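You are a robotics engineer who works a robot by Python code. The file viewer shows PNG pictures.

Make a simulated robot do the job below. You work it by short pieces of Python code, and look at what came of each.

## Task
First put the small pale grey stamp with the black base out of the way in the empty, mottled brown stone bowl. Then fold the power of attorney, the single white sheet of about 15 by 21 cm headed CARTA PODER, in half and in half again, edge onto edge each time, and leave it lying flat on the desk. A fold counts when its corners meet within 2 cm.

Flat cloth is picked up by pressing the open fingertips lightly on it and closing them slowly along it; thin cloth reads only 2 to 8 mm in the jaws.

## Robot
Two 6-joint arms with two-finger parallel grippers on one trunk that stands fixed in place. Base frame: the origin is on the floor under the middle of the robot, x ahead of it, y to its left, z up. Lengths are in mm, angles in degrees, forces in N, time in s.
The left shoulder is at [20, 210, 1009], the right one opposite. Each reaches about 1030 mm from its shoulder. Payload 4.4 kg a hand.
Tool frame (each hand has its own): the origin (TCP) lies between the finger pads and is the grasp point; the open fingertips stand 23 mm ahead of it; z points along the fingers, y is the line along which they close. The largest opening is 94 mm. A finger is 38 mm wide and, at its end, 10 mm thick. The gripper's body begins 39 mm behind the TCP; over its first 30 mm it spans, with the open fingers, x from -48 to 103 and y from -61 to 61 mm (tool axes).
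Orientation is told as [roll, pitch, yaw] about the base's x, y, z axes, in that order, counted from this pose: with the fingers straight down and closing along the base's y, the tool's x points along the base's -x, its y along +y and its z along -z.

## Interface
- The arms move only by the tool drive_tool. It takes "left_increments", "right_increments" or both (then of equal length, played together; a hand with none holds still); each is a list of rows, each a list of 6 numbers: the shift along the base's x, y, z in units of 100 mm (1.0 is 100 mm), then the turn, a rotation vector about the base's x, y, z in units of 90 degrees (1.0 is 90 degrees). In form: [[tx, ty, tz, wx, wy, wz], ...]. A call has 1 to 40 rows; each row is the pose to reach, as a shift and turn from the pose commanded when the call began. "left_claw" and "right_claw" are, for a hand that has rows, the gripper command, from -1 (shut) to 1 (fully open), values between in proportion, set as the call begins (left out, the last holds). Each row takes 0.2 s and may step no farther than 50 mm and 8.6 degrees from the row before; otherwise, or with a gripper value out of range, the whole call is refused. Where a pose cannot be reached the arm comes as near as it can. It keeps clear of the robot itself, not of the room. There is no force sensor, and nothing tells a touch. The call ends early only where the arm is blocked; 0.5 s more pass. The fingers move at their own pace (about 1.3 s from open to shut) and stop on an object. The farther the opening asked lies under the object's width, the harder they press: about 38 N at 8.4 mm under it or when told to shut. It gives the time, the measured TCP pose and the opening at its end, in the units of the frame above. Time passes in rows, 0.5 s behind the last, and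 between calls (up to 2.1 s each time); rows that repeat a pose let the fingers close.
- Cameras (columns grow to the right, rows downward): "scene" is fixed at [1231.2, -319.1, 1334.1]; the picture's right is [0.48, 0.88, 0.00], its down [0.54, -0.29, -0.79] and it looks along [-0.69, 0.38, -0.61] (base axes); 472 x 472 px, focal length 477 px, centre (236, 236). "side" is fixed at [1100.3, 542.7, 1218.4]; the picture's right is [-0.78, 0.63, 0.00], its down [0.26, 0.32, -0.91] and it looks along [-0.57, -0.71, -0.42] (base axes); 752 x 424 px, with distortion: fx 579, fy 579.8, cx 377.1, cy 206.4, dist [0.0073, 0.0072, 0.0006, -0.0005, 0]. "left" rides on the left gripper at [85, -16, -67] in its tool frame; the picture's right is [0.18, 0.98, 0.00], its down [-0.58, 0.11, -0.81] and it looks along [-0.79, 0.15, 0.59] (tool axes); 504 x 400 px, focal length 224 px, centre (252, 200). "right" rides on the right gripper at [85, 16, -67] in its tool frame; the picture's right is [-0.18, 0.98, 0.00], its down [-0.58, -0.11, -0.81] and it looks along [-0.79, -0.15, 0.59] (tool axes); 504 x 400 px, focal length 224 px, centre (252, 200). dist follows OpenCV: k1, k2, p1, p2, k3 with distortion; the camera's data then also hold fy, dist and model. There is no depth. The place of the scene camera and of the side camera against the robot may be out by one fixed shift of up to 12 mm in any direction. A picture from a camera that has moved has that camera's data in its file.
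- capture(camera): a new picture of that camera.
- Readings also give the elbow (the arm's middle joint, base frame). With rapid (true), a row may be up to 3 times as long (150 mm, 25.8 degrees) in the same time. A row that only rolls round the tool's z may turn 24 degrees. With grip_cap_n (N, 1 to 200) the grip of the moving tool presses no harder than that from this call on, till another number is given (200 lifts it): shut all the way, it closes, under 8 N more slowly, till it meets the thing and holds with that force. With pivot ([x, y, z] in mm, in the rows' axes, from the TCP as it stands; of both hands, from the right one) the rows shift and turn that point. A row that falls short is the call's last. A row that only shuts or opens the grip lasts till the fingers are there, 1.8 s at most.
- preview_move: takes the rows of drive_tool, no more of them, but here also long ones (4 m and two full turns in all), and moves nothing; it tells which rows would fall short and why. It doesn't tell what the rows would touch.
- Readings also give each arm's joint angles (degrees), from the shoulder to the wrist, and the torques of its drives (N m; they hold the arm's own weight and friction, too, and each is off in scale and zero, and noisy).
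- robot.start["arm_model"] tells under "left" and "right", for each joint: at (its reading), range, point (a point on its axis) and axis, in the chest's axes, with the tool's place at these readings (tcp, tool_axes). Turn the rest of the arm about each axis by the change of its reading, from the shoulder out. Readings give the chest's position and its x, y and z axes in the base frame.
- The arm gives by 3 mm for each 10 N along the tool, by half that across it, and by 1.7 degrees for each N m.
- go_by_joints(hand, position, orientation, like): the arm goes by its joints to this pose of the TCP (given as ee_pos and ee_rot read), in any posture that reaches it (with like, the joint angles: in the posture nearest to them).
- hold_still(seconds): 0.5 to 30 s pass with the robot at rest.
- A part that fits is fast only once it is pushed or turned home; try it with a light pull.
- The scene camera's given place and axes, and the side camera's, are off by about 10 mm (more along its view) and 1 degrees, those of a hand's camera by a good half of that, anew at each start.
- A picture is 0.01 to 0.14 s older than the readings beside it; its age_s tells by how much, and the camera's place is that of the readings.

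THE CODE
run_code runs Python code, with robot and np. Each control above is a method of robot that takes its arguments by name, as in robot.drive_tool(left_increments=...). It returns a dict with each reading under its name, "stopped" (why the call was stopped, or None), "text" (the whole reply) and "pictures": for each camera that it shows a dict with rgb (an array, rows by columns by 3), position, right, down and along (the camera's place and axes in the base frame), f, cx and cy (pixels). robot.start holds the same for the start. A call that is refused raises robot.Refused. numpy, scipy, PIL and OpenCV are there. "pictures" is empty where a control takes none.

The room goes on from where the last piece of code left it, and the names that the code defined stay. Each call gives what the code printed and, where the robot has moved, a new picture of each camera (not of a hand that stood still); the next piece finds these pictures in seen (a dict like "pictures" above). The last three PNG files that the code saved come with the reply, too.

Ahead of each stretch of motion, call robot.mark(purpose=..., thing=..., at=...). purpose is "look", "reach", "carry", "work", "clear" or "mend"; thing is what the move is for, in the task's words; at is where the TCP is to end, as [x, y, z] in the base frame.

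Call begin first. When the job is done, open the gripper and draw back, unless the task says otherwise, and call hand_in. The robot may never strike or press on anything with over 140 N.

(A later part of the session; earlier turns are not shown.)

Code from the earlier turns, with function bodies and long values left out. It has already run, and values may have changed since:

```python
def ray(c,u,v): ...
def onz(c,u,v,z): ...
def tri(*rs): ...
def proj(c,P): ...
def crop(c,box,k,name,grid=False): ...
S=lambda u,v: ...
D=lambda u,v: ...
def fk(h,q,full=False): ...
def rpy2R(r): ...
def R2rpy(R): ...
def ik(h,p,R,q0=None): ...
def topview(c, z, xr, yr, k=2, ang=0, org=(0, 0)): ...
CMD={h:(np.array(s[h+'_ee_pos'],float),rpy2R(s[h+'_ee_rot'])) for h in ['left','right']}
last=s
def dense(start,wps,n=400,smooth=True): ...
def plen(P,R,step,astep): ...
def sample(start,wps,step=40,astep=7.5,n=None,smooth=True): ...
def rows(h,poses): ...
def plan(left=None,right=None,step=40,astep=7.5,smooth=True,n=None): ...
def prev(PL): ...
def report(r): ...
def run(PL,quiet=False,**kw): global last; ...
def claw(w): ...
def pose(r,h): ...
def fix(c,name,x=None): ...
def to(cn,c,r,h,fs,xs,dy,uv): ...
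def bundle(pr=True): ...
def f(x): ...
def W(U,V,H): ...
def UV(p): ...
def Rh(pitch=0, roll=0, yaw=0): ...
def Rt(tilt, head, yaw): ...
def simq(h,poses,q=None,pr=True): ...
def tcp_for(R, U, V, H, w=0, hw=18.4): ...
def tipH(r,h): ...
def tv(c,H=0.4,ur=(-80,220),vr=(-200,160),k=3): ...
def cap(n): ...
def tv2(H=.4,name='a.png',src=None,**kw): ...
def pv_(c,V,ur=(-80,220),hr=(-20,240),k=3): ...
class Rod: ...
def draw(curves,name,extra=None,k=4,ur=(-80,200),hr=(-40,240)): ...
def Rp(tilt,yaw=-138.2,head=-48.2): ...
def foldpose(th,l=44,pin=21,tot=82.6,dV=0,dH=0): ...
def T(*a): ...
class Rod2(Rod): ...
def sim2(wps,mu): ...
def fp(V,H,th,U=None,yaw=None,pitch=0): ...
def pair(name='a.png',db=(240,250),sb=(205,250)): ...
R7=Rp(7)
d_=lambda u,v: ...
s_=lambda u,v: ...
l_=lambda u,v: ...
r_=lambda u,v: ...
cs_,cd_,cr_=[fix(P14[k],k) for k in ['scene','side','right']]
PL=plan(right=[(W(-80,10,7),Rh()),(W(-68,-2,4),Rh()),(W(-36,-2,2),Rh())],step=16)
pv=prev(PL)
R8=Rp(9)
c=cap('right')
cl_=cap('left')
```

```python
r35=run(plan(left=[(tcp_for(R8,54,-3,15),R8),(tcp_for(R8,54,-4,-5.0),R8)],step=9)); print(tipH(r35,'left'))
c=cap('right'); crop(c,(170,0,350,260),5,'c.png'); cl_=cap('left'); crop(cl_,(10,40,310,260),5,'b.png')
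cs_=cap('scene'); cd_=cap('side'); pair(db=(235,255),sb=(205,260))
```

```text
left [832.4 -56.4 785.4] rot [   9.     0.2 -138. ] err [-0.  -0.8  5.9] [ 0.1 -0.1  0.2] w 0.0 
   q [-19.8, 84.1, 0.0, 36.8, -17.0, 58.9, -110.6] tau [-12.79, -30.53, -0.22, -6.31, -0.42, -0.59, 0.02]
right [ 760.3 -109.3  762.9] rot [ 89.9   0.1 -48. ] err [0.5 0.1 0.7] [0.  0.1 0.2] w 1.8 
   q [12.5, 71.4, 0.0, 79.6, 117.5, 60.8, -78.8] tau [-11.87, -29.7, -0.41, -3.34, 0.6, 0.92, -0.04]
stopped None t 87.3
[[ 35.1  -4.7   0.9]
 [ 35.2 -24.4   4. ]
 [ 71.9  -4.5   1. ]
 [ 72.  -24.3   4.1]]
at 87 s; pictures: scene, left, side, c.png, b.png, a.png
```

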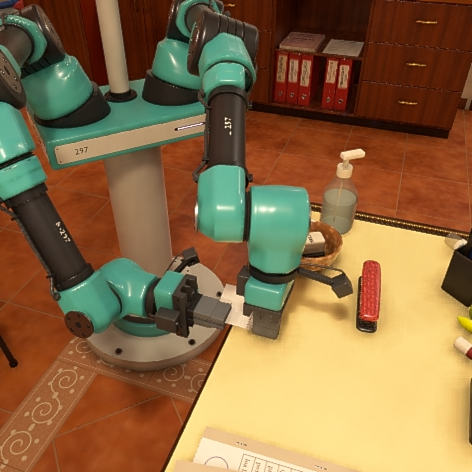

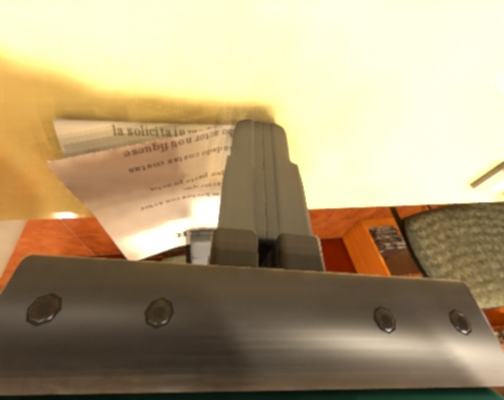

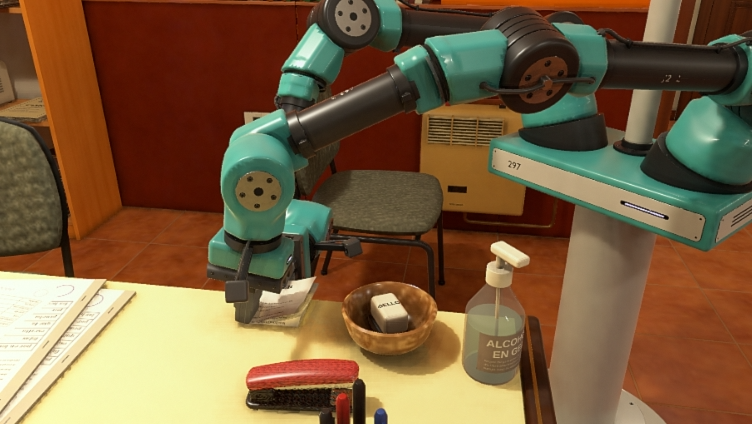

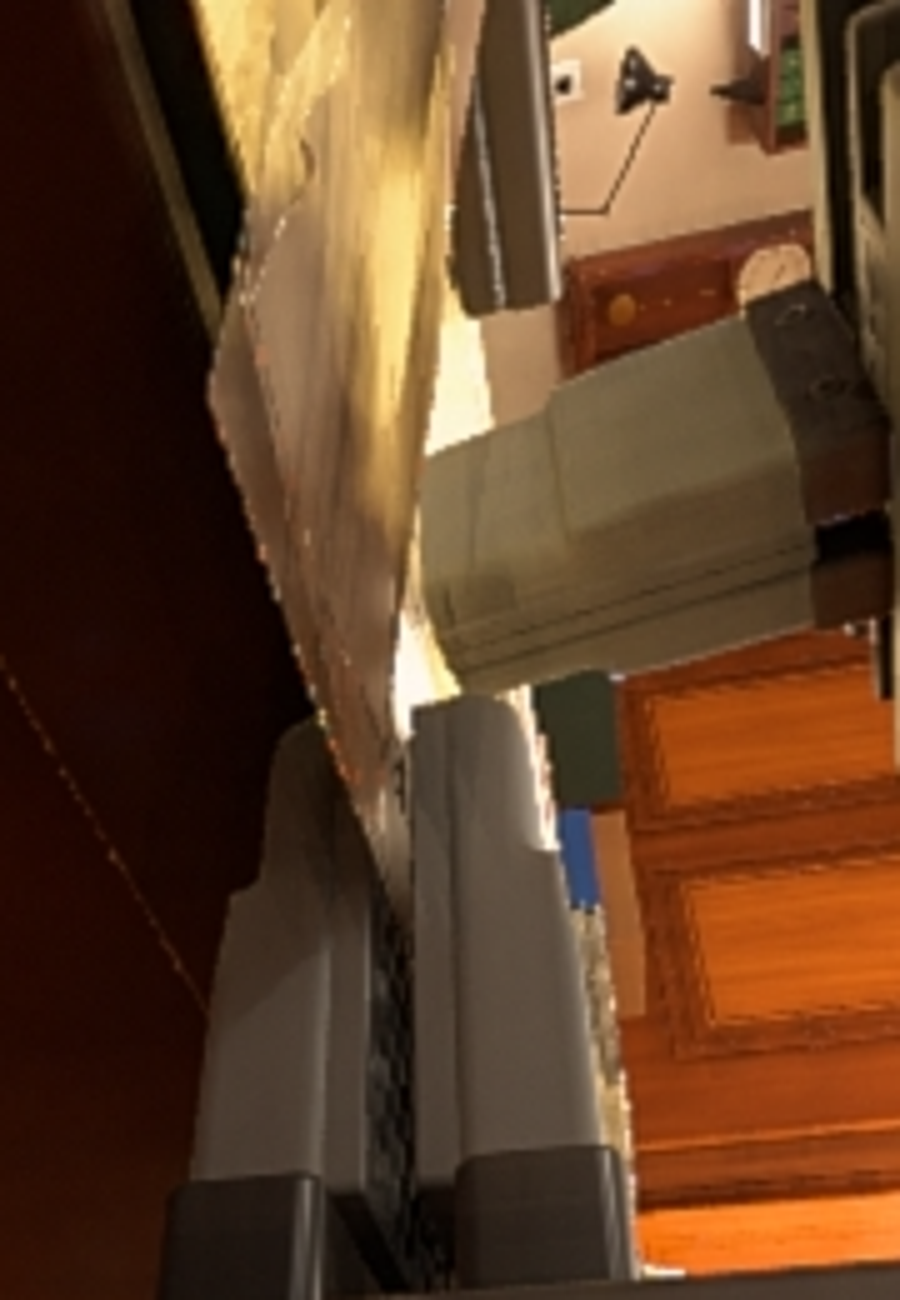

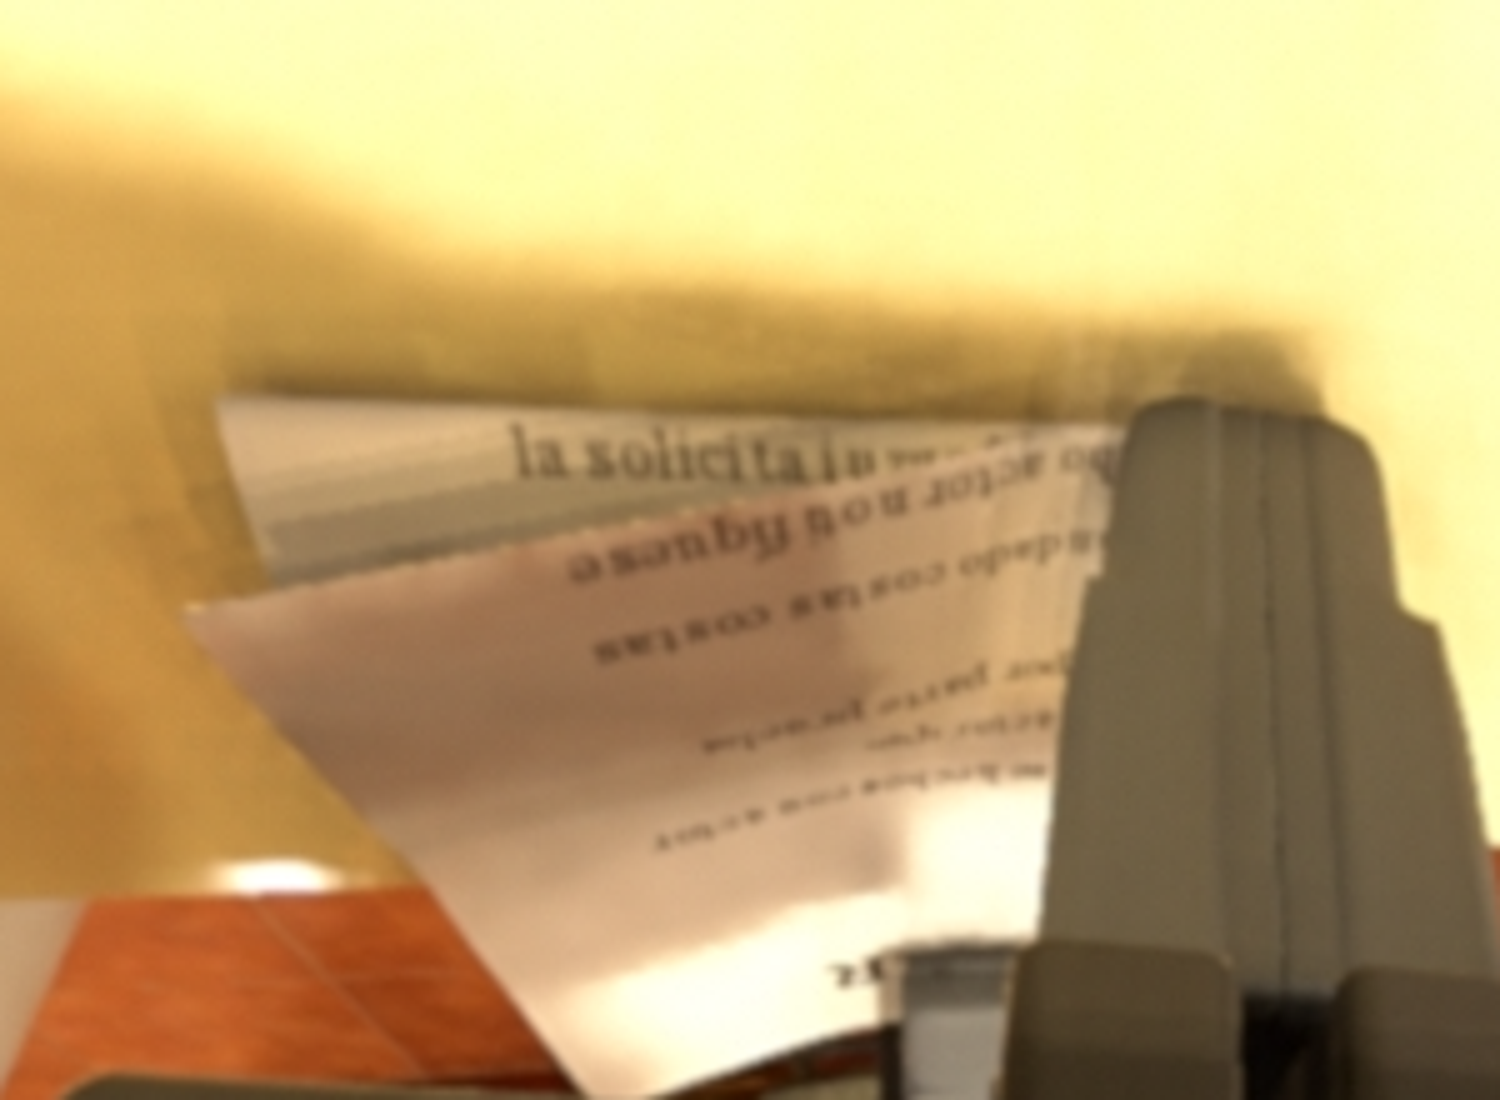

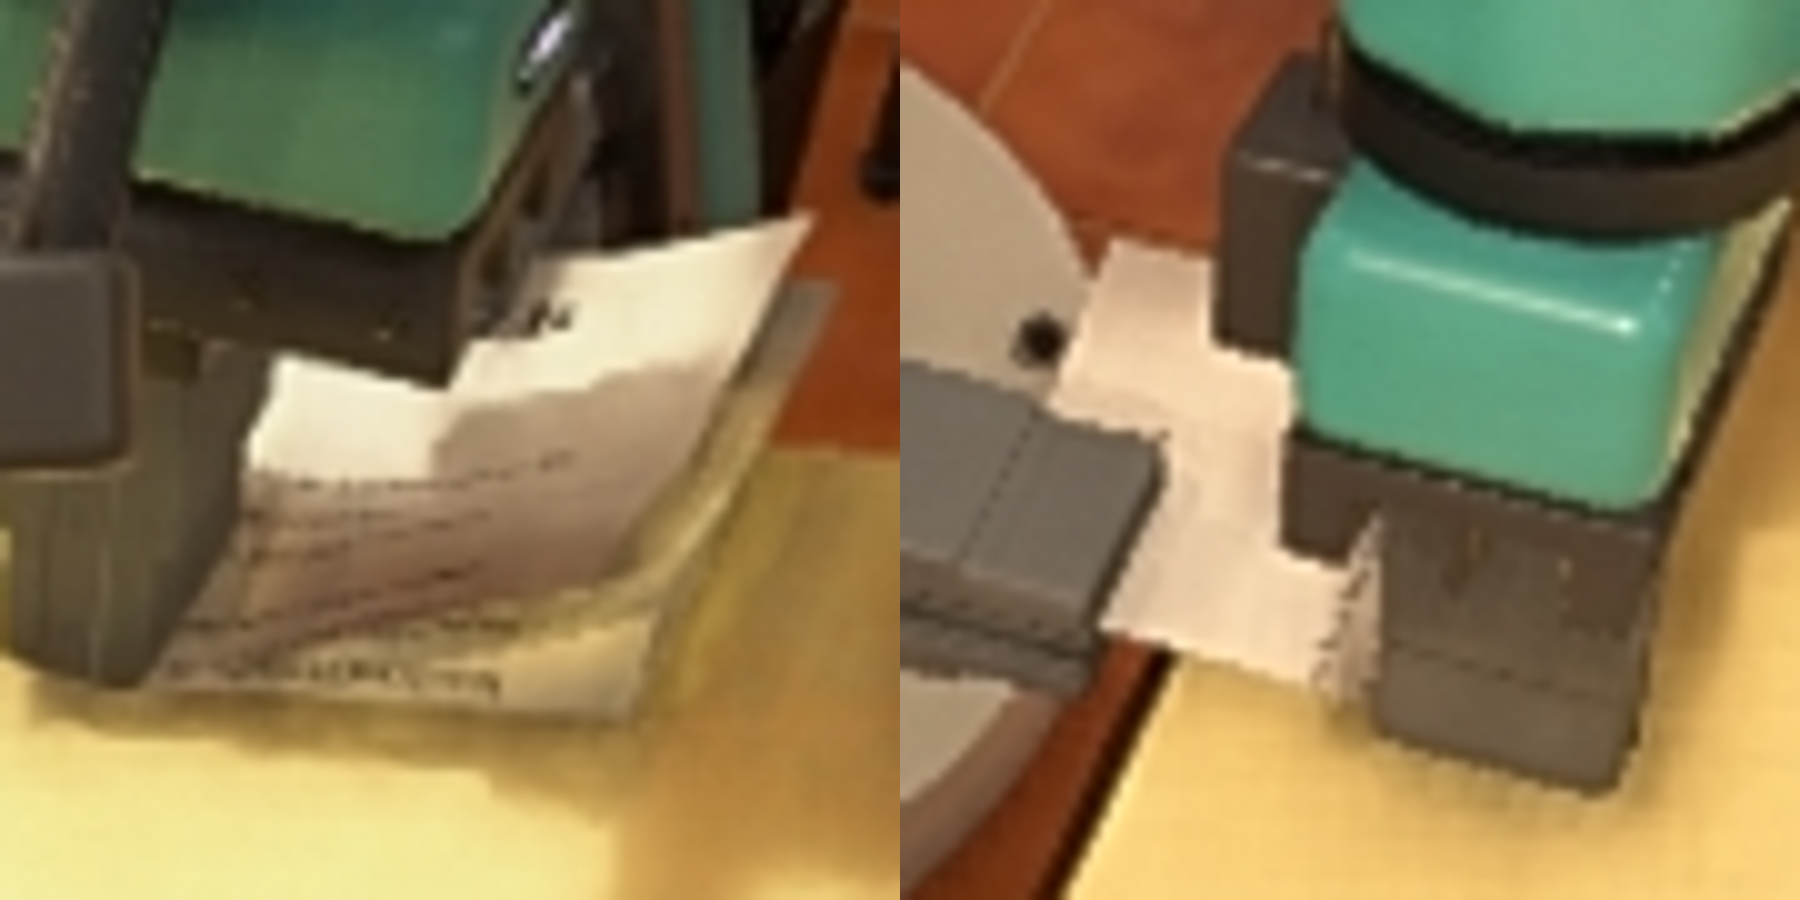

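```python
robot.mark(purpose='clear',thing='folded sheet',at=[float(x) for x in W(-105,70,10)])
seq=[CMD['right']]+sample(CMD['right'],[(W(-72,0,3),Rh()),(W(-95,30,6),Rh()),(W(-105,70,10),Rh())],step=24)
PL={'right':seq}; pv=prev(PL)
if 'every row is in reach' in pv['text']:
    r36=run(PL,right_claw=claw(70))
    R9=Rp(17)
    robot.mark(purpose='work',thing='slide the folded sheet fully onto the desk',at=[float(x) for x in tcp_for(R9,110,18,0)])
    a=(tcp_for(R8,54,-4,-2.3),R8)
    seq=[a]+sample(a,[(tcp_for(R9,110,18,-2.3),R9)],step=10)
    print(simq('left',seq,pr=False)[-1])
    r37=run({'left':seq}); print(tipH(r37,'left'))
```

```text
every row is in reach
left [832.4 -56.4 785.4] rot [   9.     0.1 -138. ] err [-0.  -0.8  5.9] [ 0.1 -0.1  0.2] w 0.0 
   q [-19.8, 84.1, 0.0, 36.7, -17.0, 59.0, -110.6] tau [-14.65, -32.26, 0.11, -6.26, -0.49, -0.65, -0.03]
right [ 660.6 -102.7  771.3] rot [ 89.9   0.  -48.1] err [ 0.2 -1.   1.1] [-0.1  0.1  0.1] w 70.4 
   q [14.3, 67.0, 0.0, 99.3, 122.0, 69.0, -93.1] tau [-10.16, -27.13, 0.3, -1.64, 0.23, 0.8, 0.09]
stopped None t 90.1
[ -14.8   80.5    0.    41.6  -12.8   49.5 -117.8    0. ]
left [857.   -2.3 786.7] rot [  17.1    0.1 -138. ] err [-0.2 -3.   3.9] [-0.  -0.1  0.2] w 0.0 
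   q [-15.0, 80.3, 0.0, 41.7, -13.1, 49.6, -117.2] tau [-12.77, -35.26, 0.05, -7.87, -1.01, -0.44, 0.11]
right [ 660.9 -102.9  771.1] rot [ 90.    0.1 -48. ] err [ 0.5 -1.2  0.9] [0.1 0.1 0.2] w 70.4 
   q [14.4, 67.0, 0.0, 99.2, 121.9, 68.9, -93.1] tau [-10.11, -26.95, -0.22, -1.67, 0.42, 0.89, 0.07]
stopped None t 92.5
[[ 89.5  15.8   1.5]
 [ 89.5  -3.3   7.4]
 [126.3  15.9   1.6]
 [126.3  -3.2   7.5]]
at 92 s; pictures: scene, right, left, side
```

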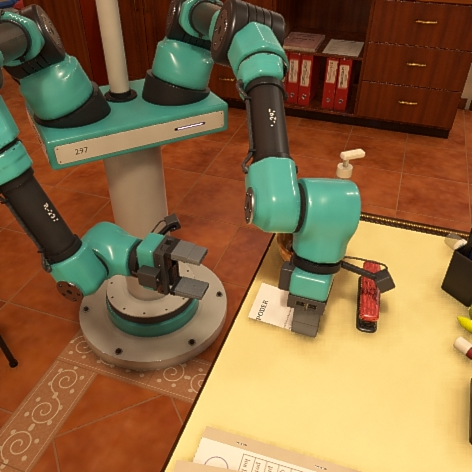

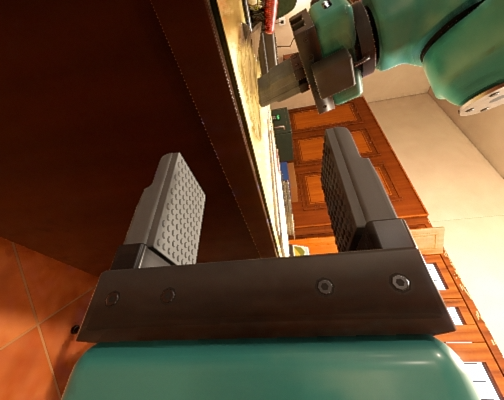

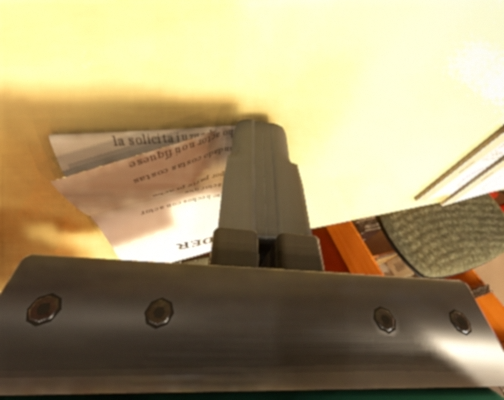

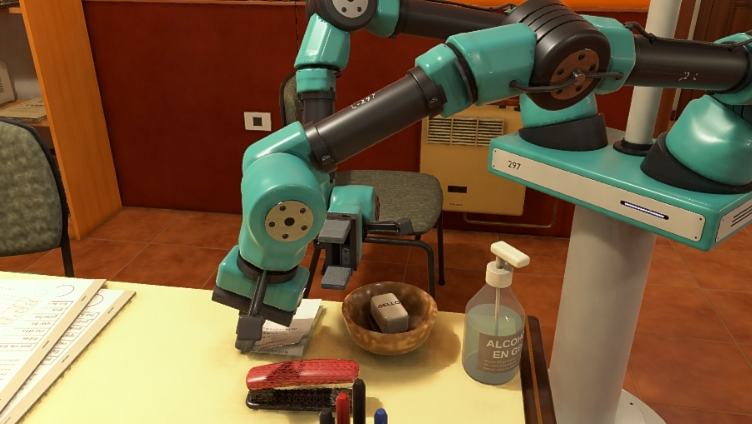

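```python
R10=Rp(8)
robot.mark(purpose='work',thing='smooth the folded sheet flat',at=[float(x) for x in tcp_for(R10,100,62,0)])
r38=run(plan(left=[(tcp_for(R9,109,17,22),R9),(tcp_for(R10,100,55,62),R10)],step=18))
def shots(db=(240,280),sb=(230,260),lb=(100,0,460,220),rb=(200,20,300,160)):
    global cs_,cd_,cr_,cl_
    cs_,cd_,cr_,cl_=[cap(k) for k in ['scene','side','right','left']]
    pair(db=db,sb=sb); crop(cl_,lb,4,'b.png'); crop(cr_,rb,9,'c.png')
shots()
```

```text
left [829.3  18.6 846.6] rot [   8.1   -0.1 -138.4] err [ 1.6 -0.1  0.2] [-0.1  0.  -0.2] w 0.0 
   q [-16.7, 73.1, 0.0, 48.8, -17.6, 58.2, -113.3] tau [-15.4, -37.96, 0.49, -10.15, -1.03, -0.25, 0.08]
right [ 660.8 -102.8  771.1] rot [ 90.    0.1 -48. ] err [ 0.4 -1.1  0.9] [0.1 0.1 0.2] w 70.4 
   q [14.4, 67.0, 0.0, 99.2, 121.9, 68.9, -93.1] tau [-10.22, -27.5, -0.16, -0.93, 0.47, 0.83, 0.0]
stopped None t 94.3
at 94 s; pictures: scene, left, side, a.png, b.png, c.png
```

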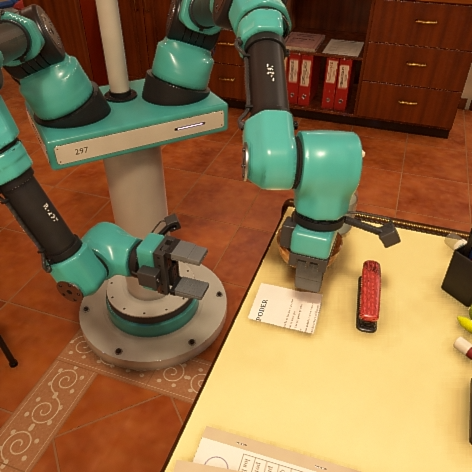

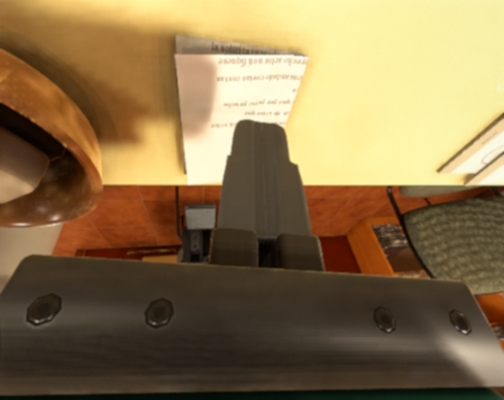

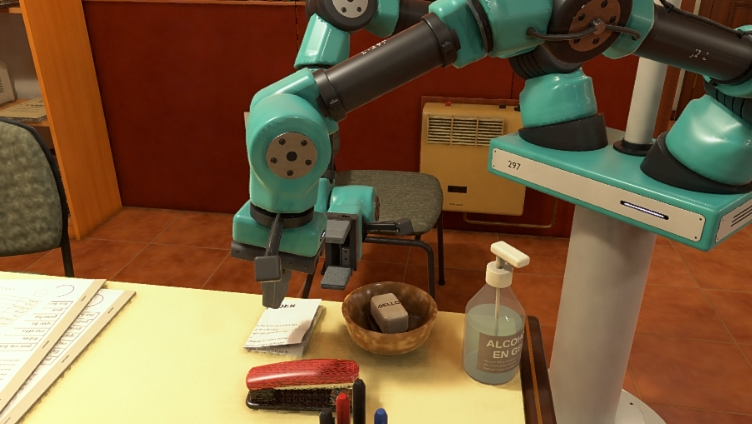

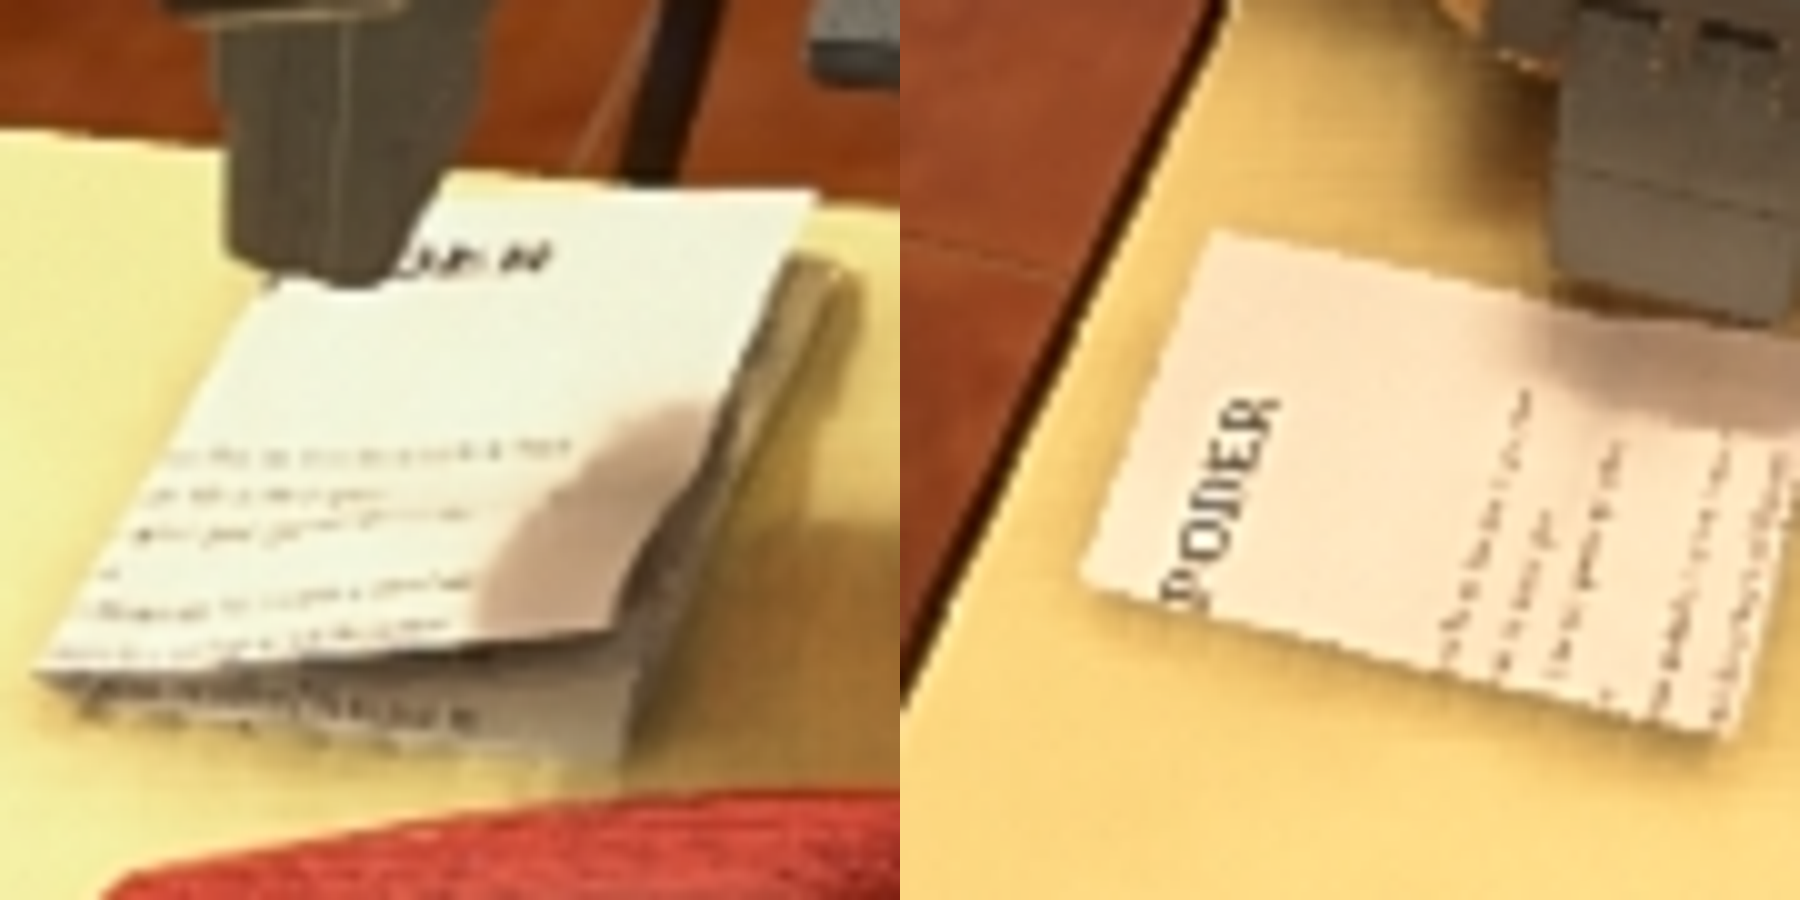

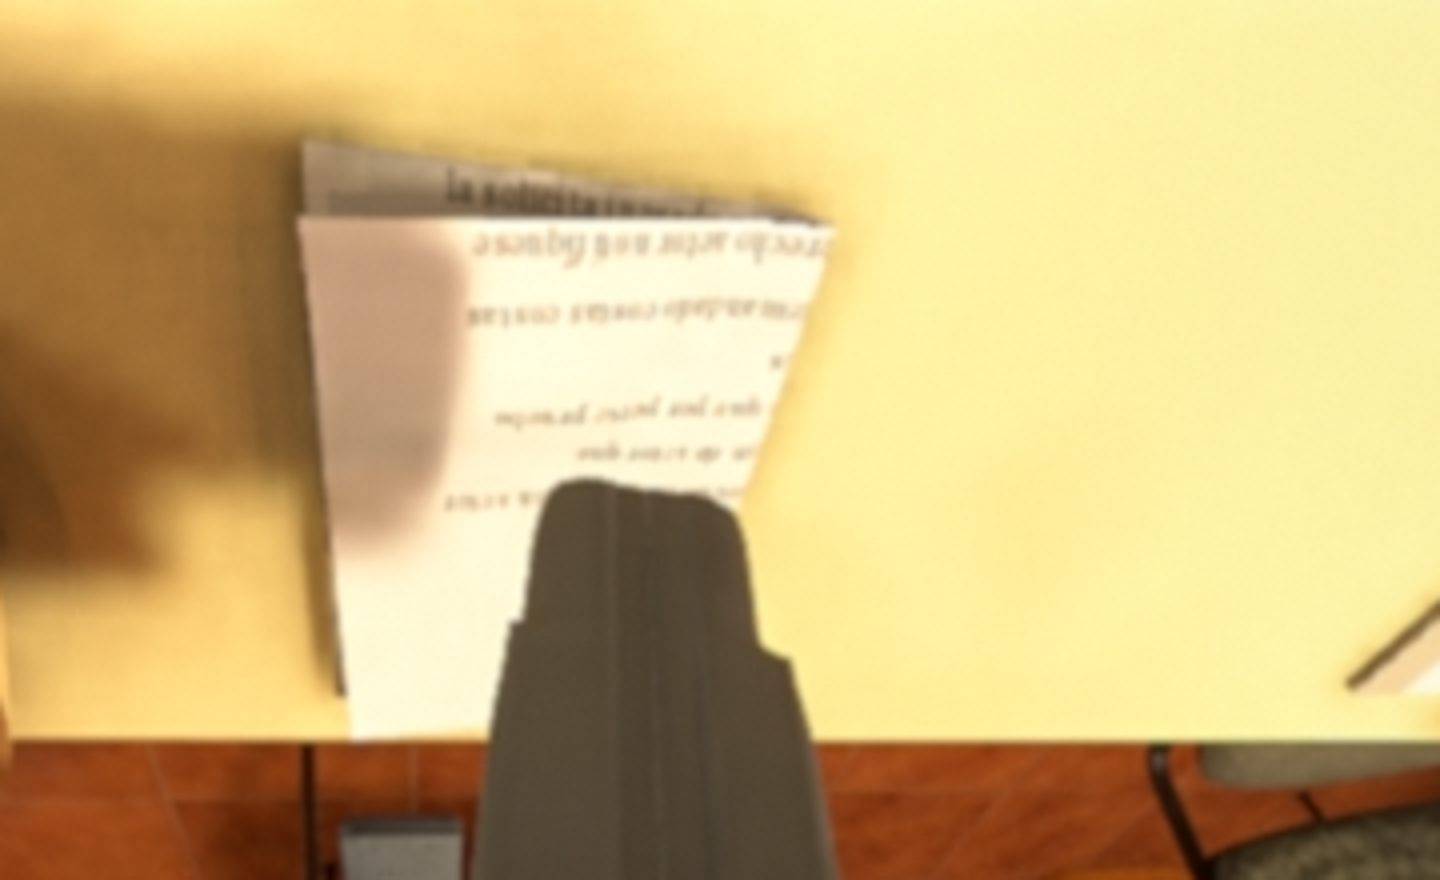

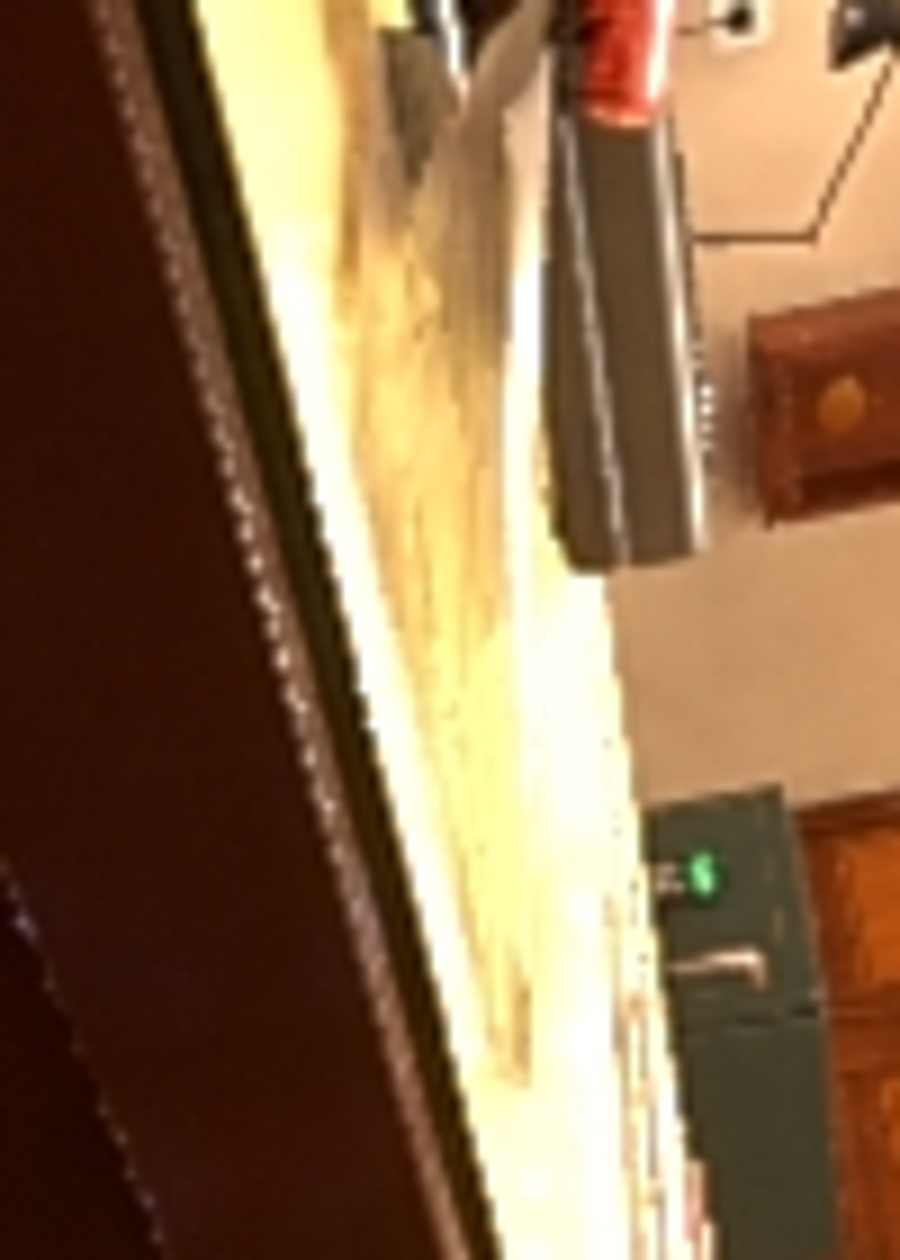

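```python
d_=lambda u,v:(cd_,240+u/10,280+v/10); s_=lambda u,v:(cs_,230+(u-900)/10,260+v/10); l_=lambda u,v:(cl_,100+u/4,v/4); r_=lambda u,v:(cr_,200+u/9,20+v/9)
print('top far',T(d_(612,630),l_(298,217),r_(548,-5)), UV(onz(*d_(612,630),780)))
print('base far',T(d_(622,768),l_(303,140),r_(378,30)))
print('top near',T(d_(820,190),s_(1214,230),l_(352,742)))
print('base near',T(d_(843,275),l_(337,695)),UV(onz(*d_(843,275),760.7)))
print('crease far',T(d_(30,672),s_(1732,742),l_(835,228)))
crop(cs_,(235,265,345,350),12,'a.png'); crop(cr_,(215,0,295,150),10,'c.png')
```

```text
top far (array([120.2,  79.2,  19.7]), [0.9, 1.8, 1.6]) [121.7  79.5  19.8]
base far (array([120.7,  79.6,  -0.4]), [0.7, 1.8, 1.6])
top near (array([17.4, 78.3, 14.1]), [1.2, 0.4, 1.4])
base near (array([12.9, 81. , -2.5]), [0.9, 0.9]) [18.7 82.   0.5]
crease far (array([121.7,   6.3,   5.2]), [0.5, 1.1, 1.5])
at 94 s; pictures: a.png, c.png
```

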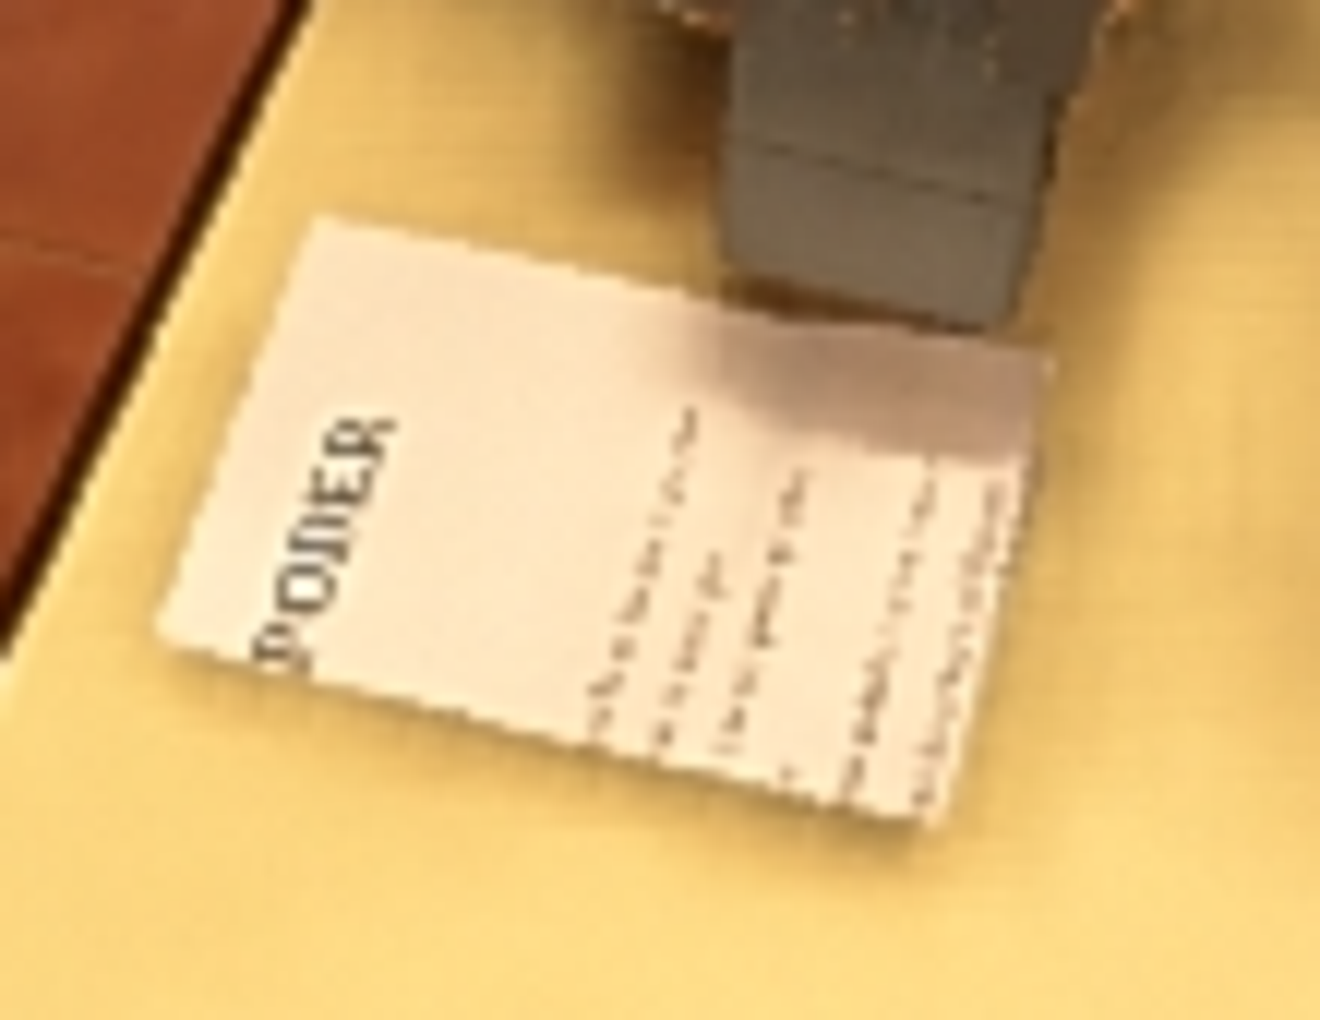

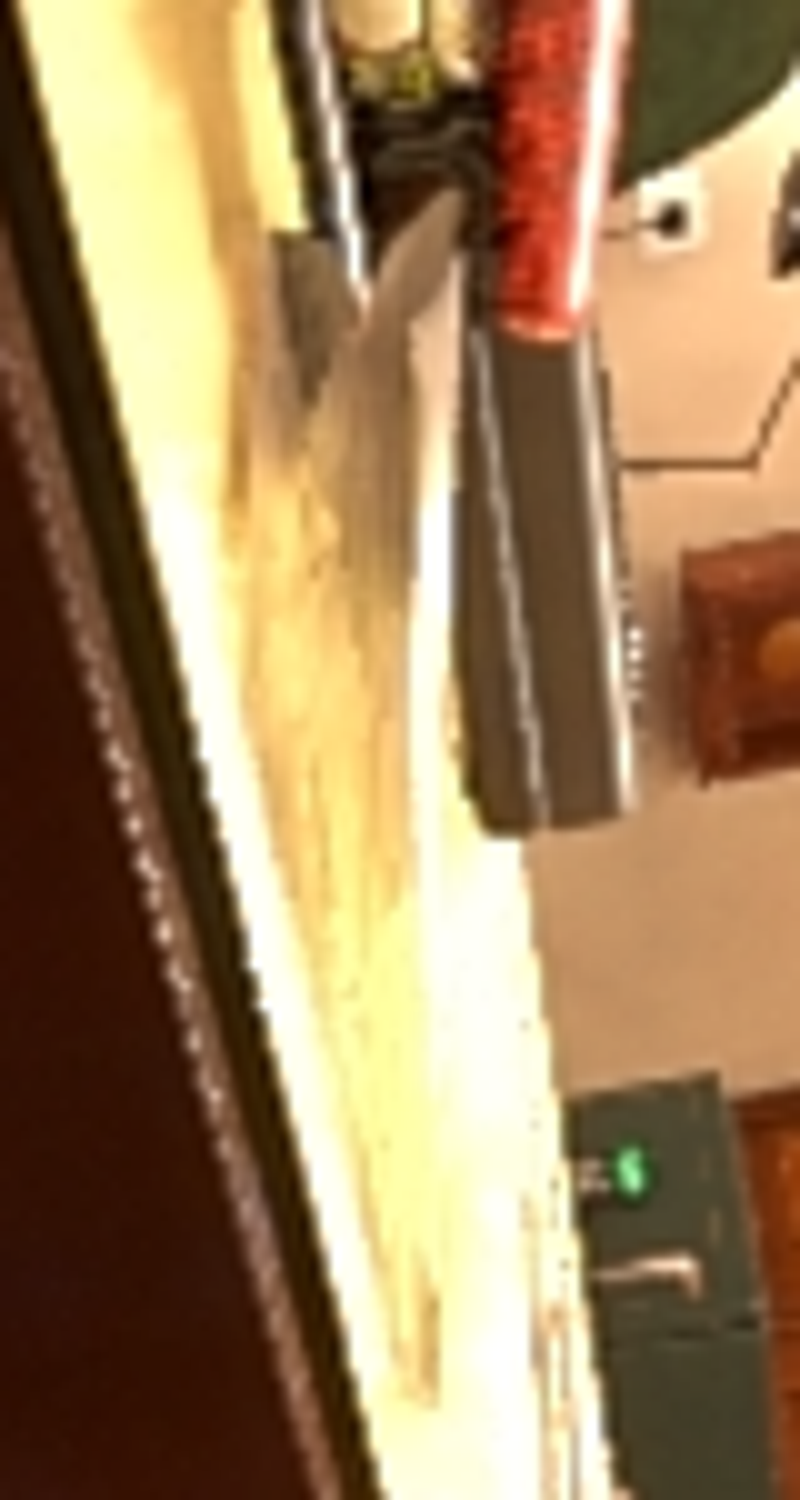

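```python
Rv=Rp(0)
print(ik('left',tcp_for(Rv,105,70,0),Rv,last['left_joint angles']),ik('left',tcp_for(Rv,105,70,40),Rv,last['left_joint angles']))
robot.mark(purpose='work',thing='smooth the folded sheet flat',at=[float(x) for x in tcp_for(Rv,105,70,0)])
PL=plan(left=[(tcp_for(Rv,105,70,28),Rv),(tcp_for(Rv,105,70,-5.5),Rv)],step=11)
pv=prev(PL)
if 'every row is in reach' in pv['text']:
    r39=run(PL); print(tipH(r39,'left')); shots(lb=(120,60,504,270),rb=(215,0,295,150))
```

```text
(array([ -14.9,   78.2,    0. ,   47.2,  -22.1,   61.8, -111.5]), 3.5115148783700716e-13) (array([ -15.9,   75.3,    0. ,   47.7,  -21.5,   64.3, -111.7]), 2.8578776306540745e-12)
every row is in reach
left [816.7  37.5 784.4] rot [   0.     0.2 -138.4] err [-0.2 -0.7  6.7] [ 0.1 -0.1 -0.2] w 0.0 
   q [-15.0, 78.2, 0.0, 47.2, -22.2, 61.7, -111.6] tau [-11.39, -28.75, -0.13, -4.78, -0.6, -0.43, 0.06]
right [ 660.7 -102.8  771.2] rot [ 90.    0.1 -48. ] err [ 0.3 -1.1  1. ] [0.1 0.1 0.2] w 70.4 
   q [14.4, 67.0, 0.0, 99.2, 121.9, 68.9, -93.1] tau [-9.97, -27.45, -0.37, -1.5, 0.39, 0.8, -0.06]
stopped None t 96.4
[[ 86.   79.7   1.1]
 [ 86.   59.7   1.1]
 [122.8  79.5   1.3]
 [122.8  59.5   1.3]]
at 96 s; pictures: scene, left, side, a.png, b.png, c.png
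```

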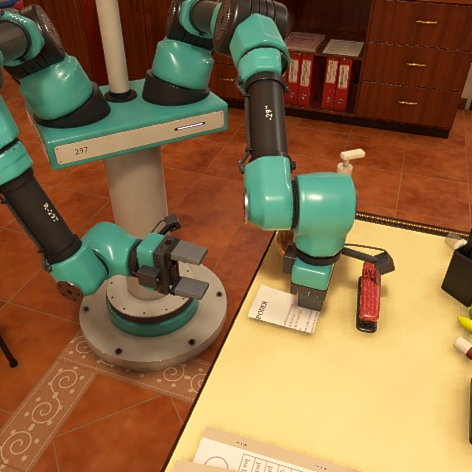

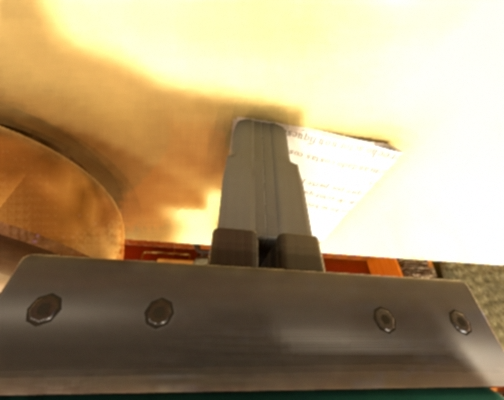

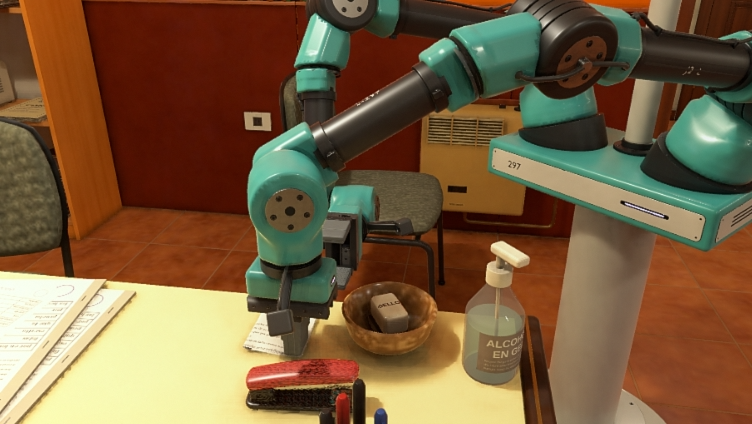

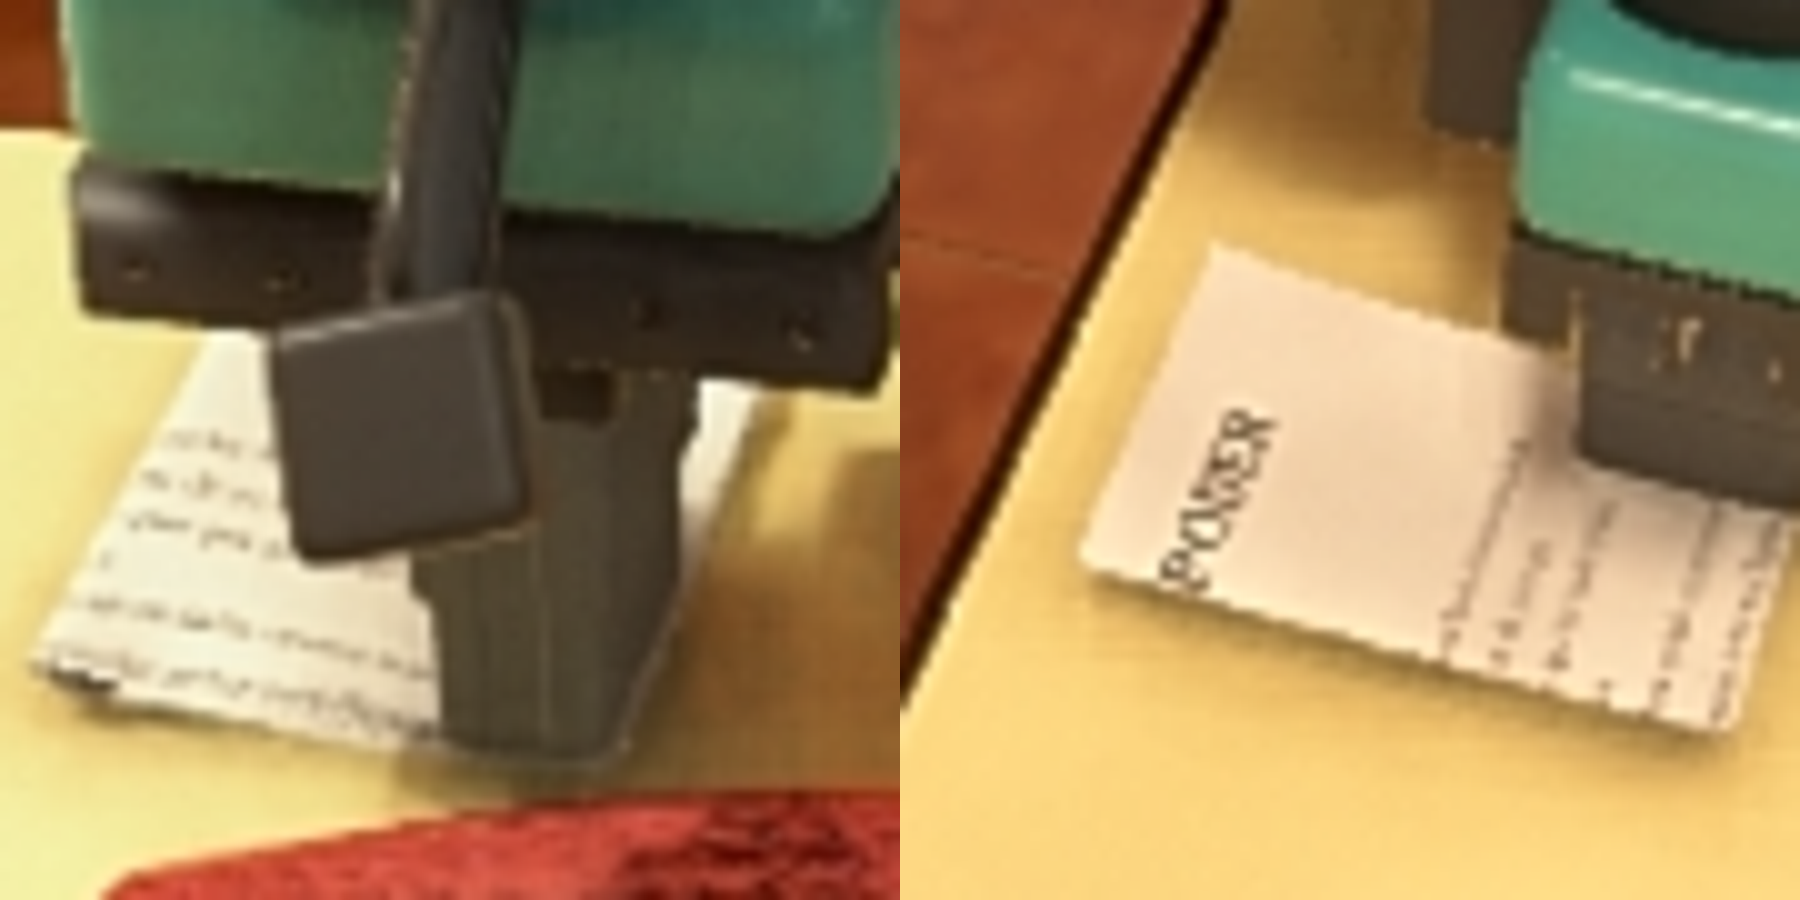

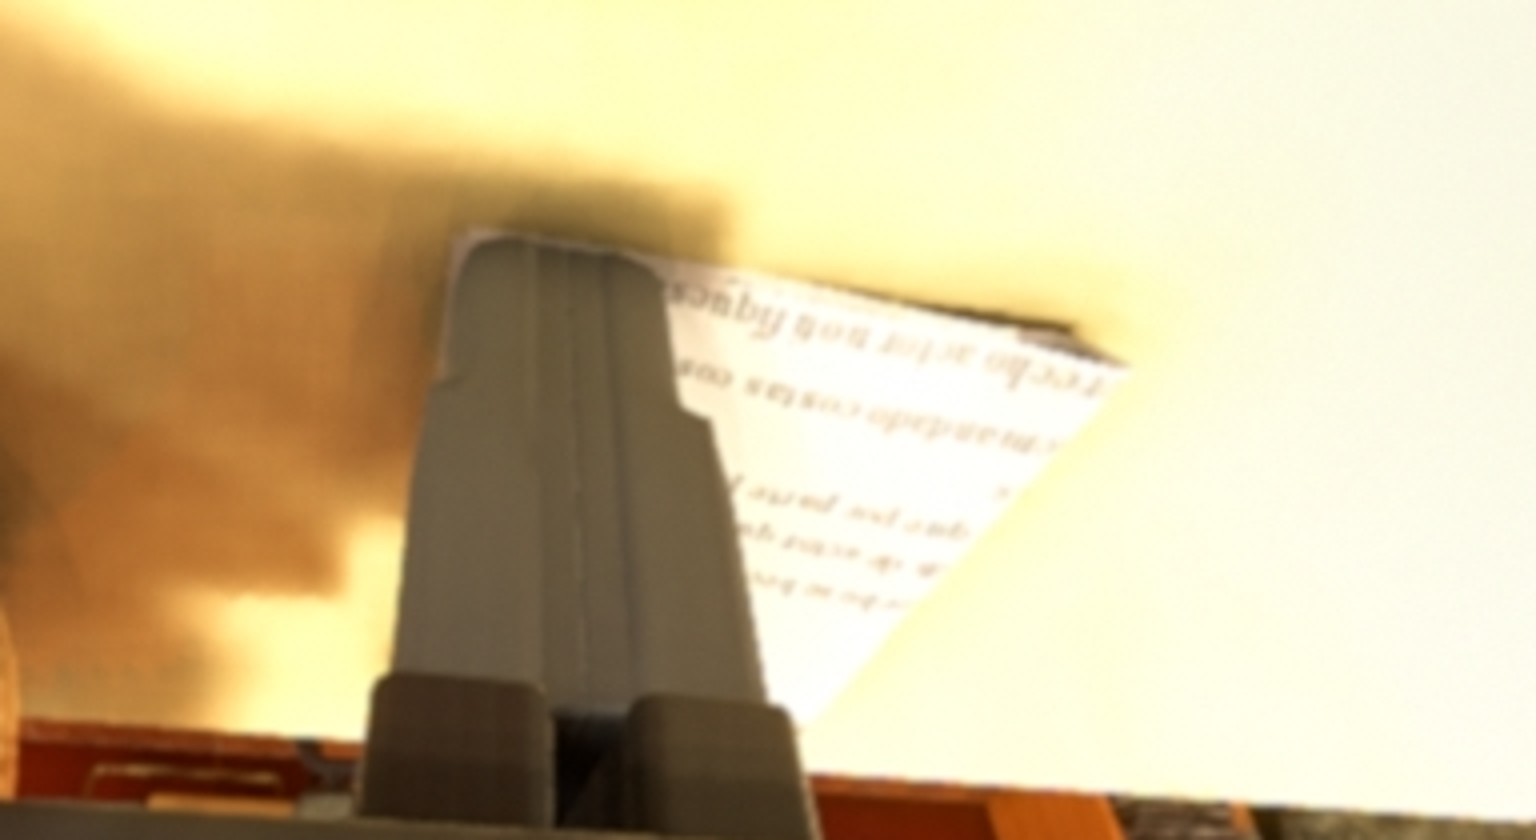

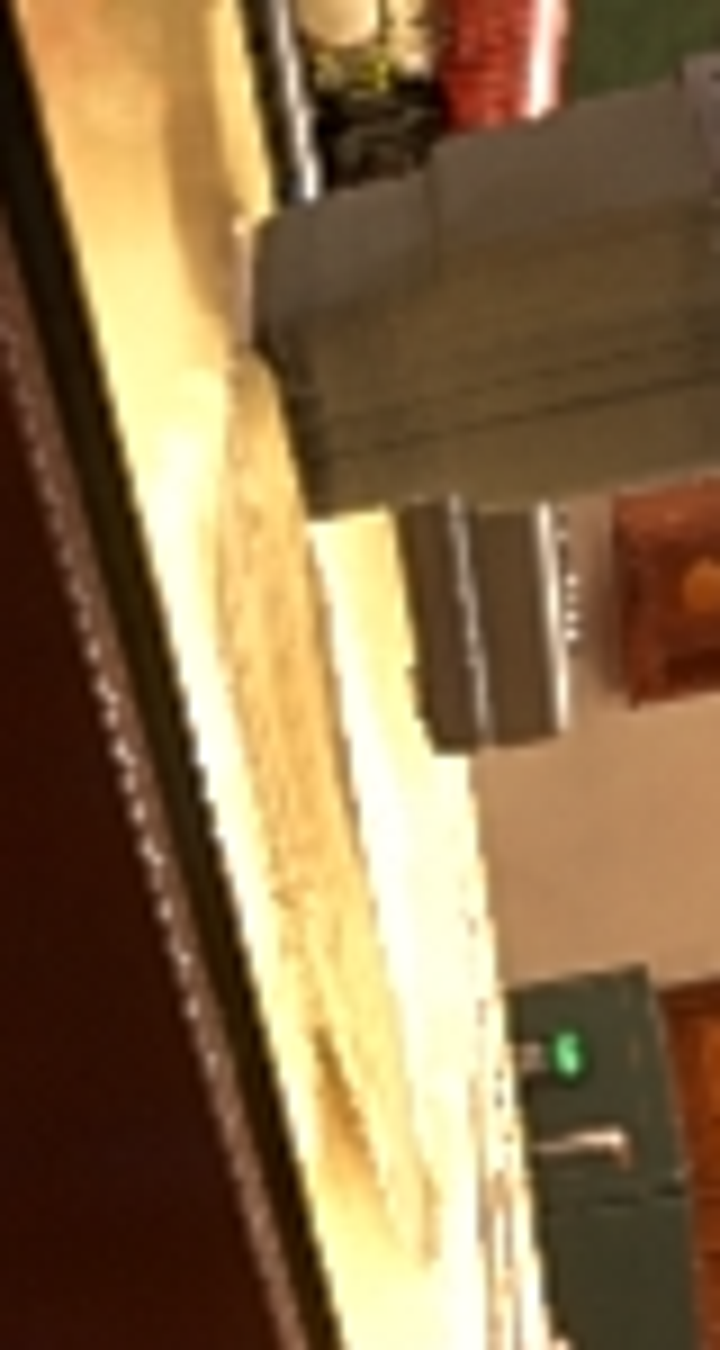

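```python
Rv2=Rp(1.5)
r40=run(plan(left=[(tcp_for(Rv,105,70,16),Rv),(tcp_for(Rv,105,48,32),Rv)],step=14))
shots(lb=(60,40,420,240),rb=(215,0,295,150))
```

```text
left [830.8  19.3 815.2] rot [  -0.2    0.  -138.4] err [-0.8 -2.5  0. ] [ 0.1  0.1 -0.2] w 0.0 
   q [-16.6, 80.6, 0.0, 37.5, -20.7, 69.1, -113.1] tau [-15.25, -39.76, 0.1, -9.97, -1.34, -0.3, 0.13]
right [ 660.9 -102.8  771.1] rot [ 90.    0.1 -48. ] err [ 0.5 -1.1  0.9] [0.1 0.1 0.2] w 70.4 
   q [14.4, 67.0, 0.0, 99.2, 121.9, 68.9, -93.1] tau [-10.69, -27.55, -0.1, -1.28, 0.28, 0.98, 0.13]
stopped None t 98.0
at 98 s; pictures: scene, left, side, a.png, b.png, c.png
```

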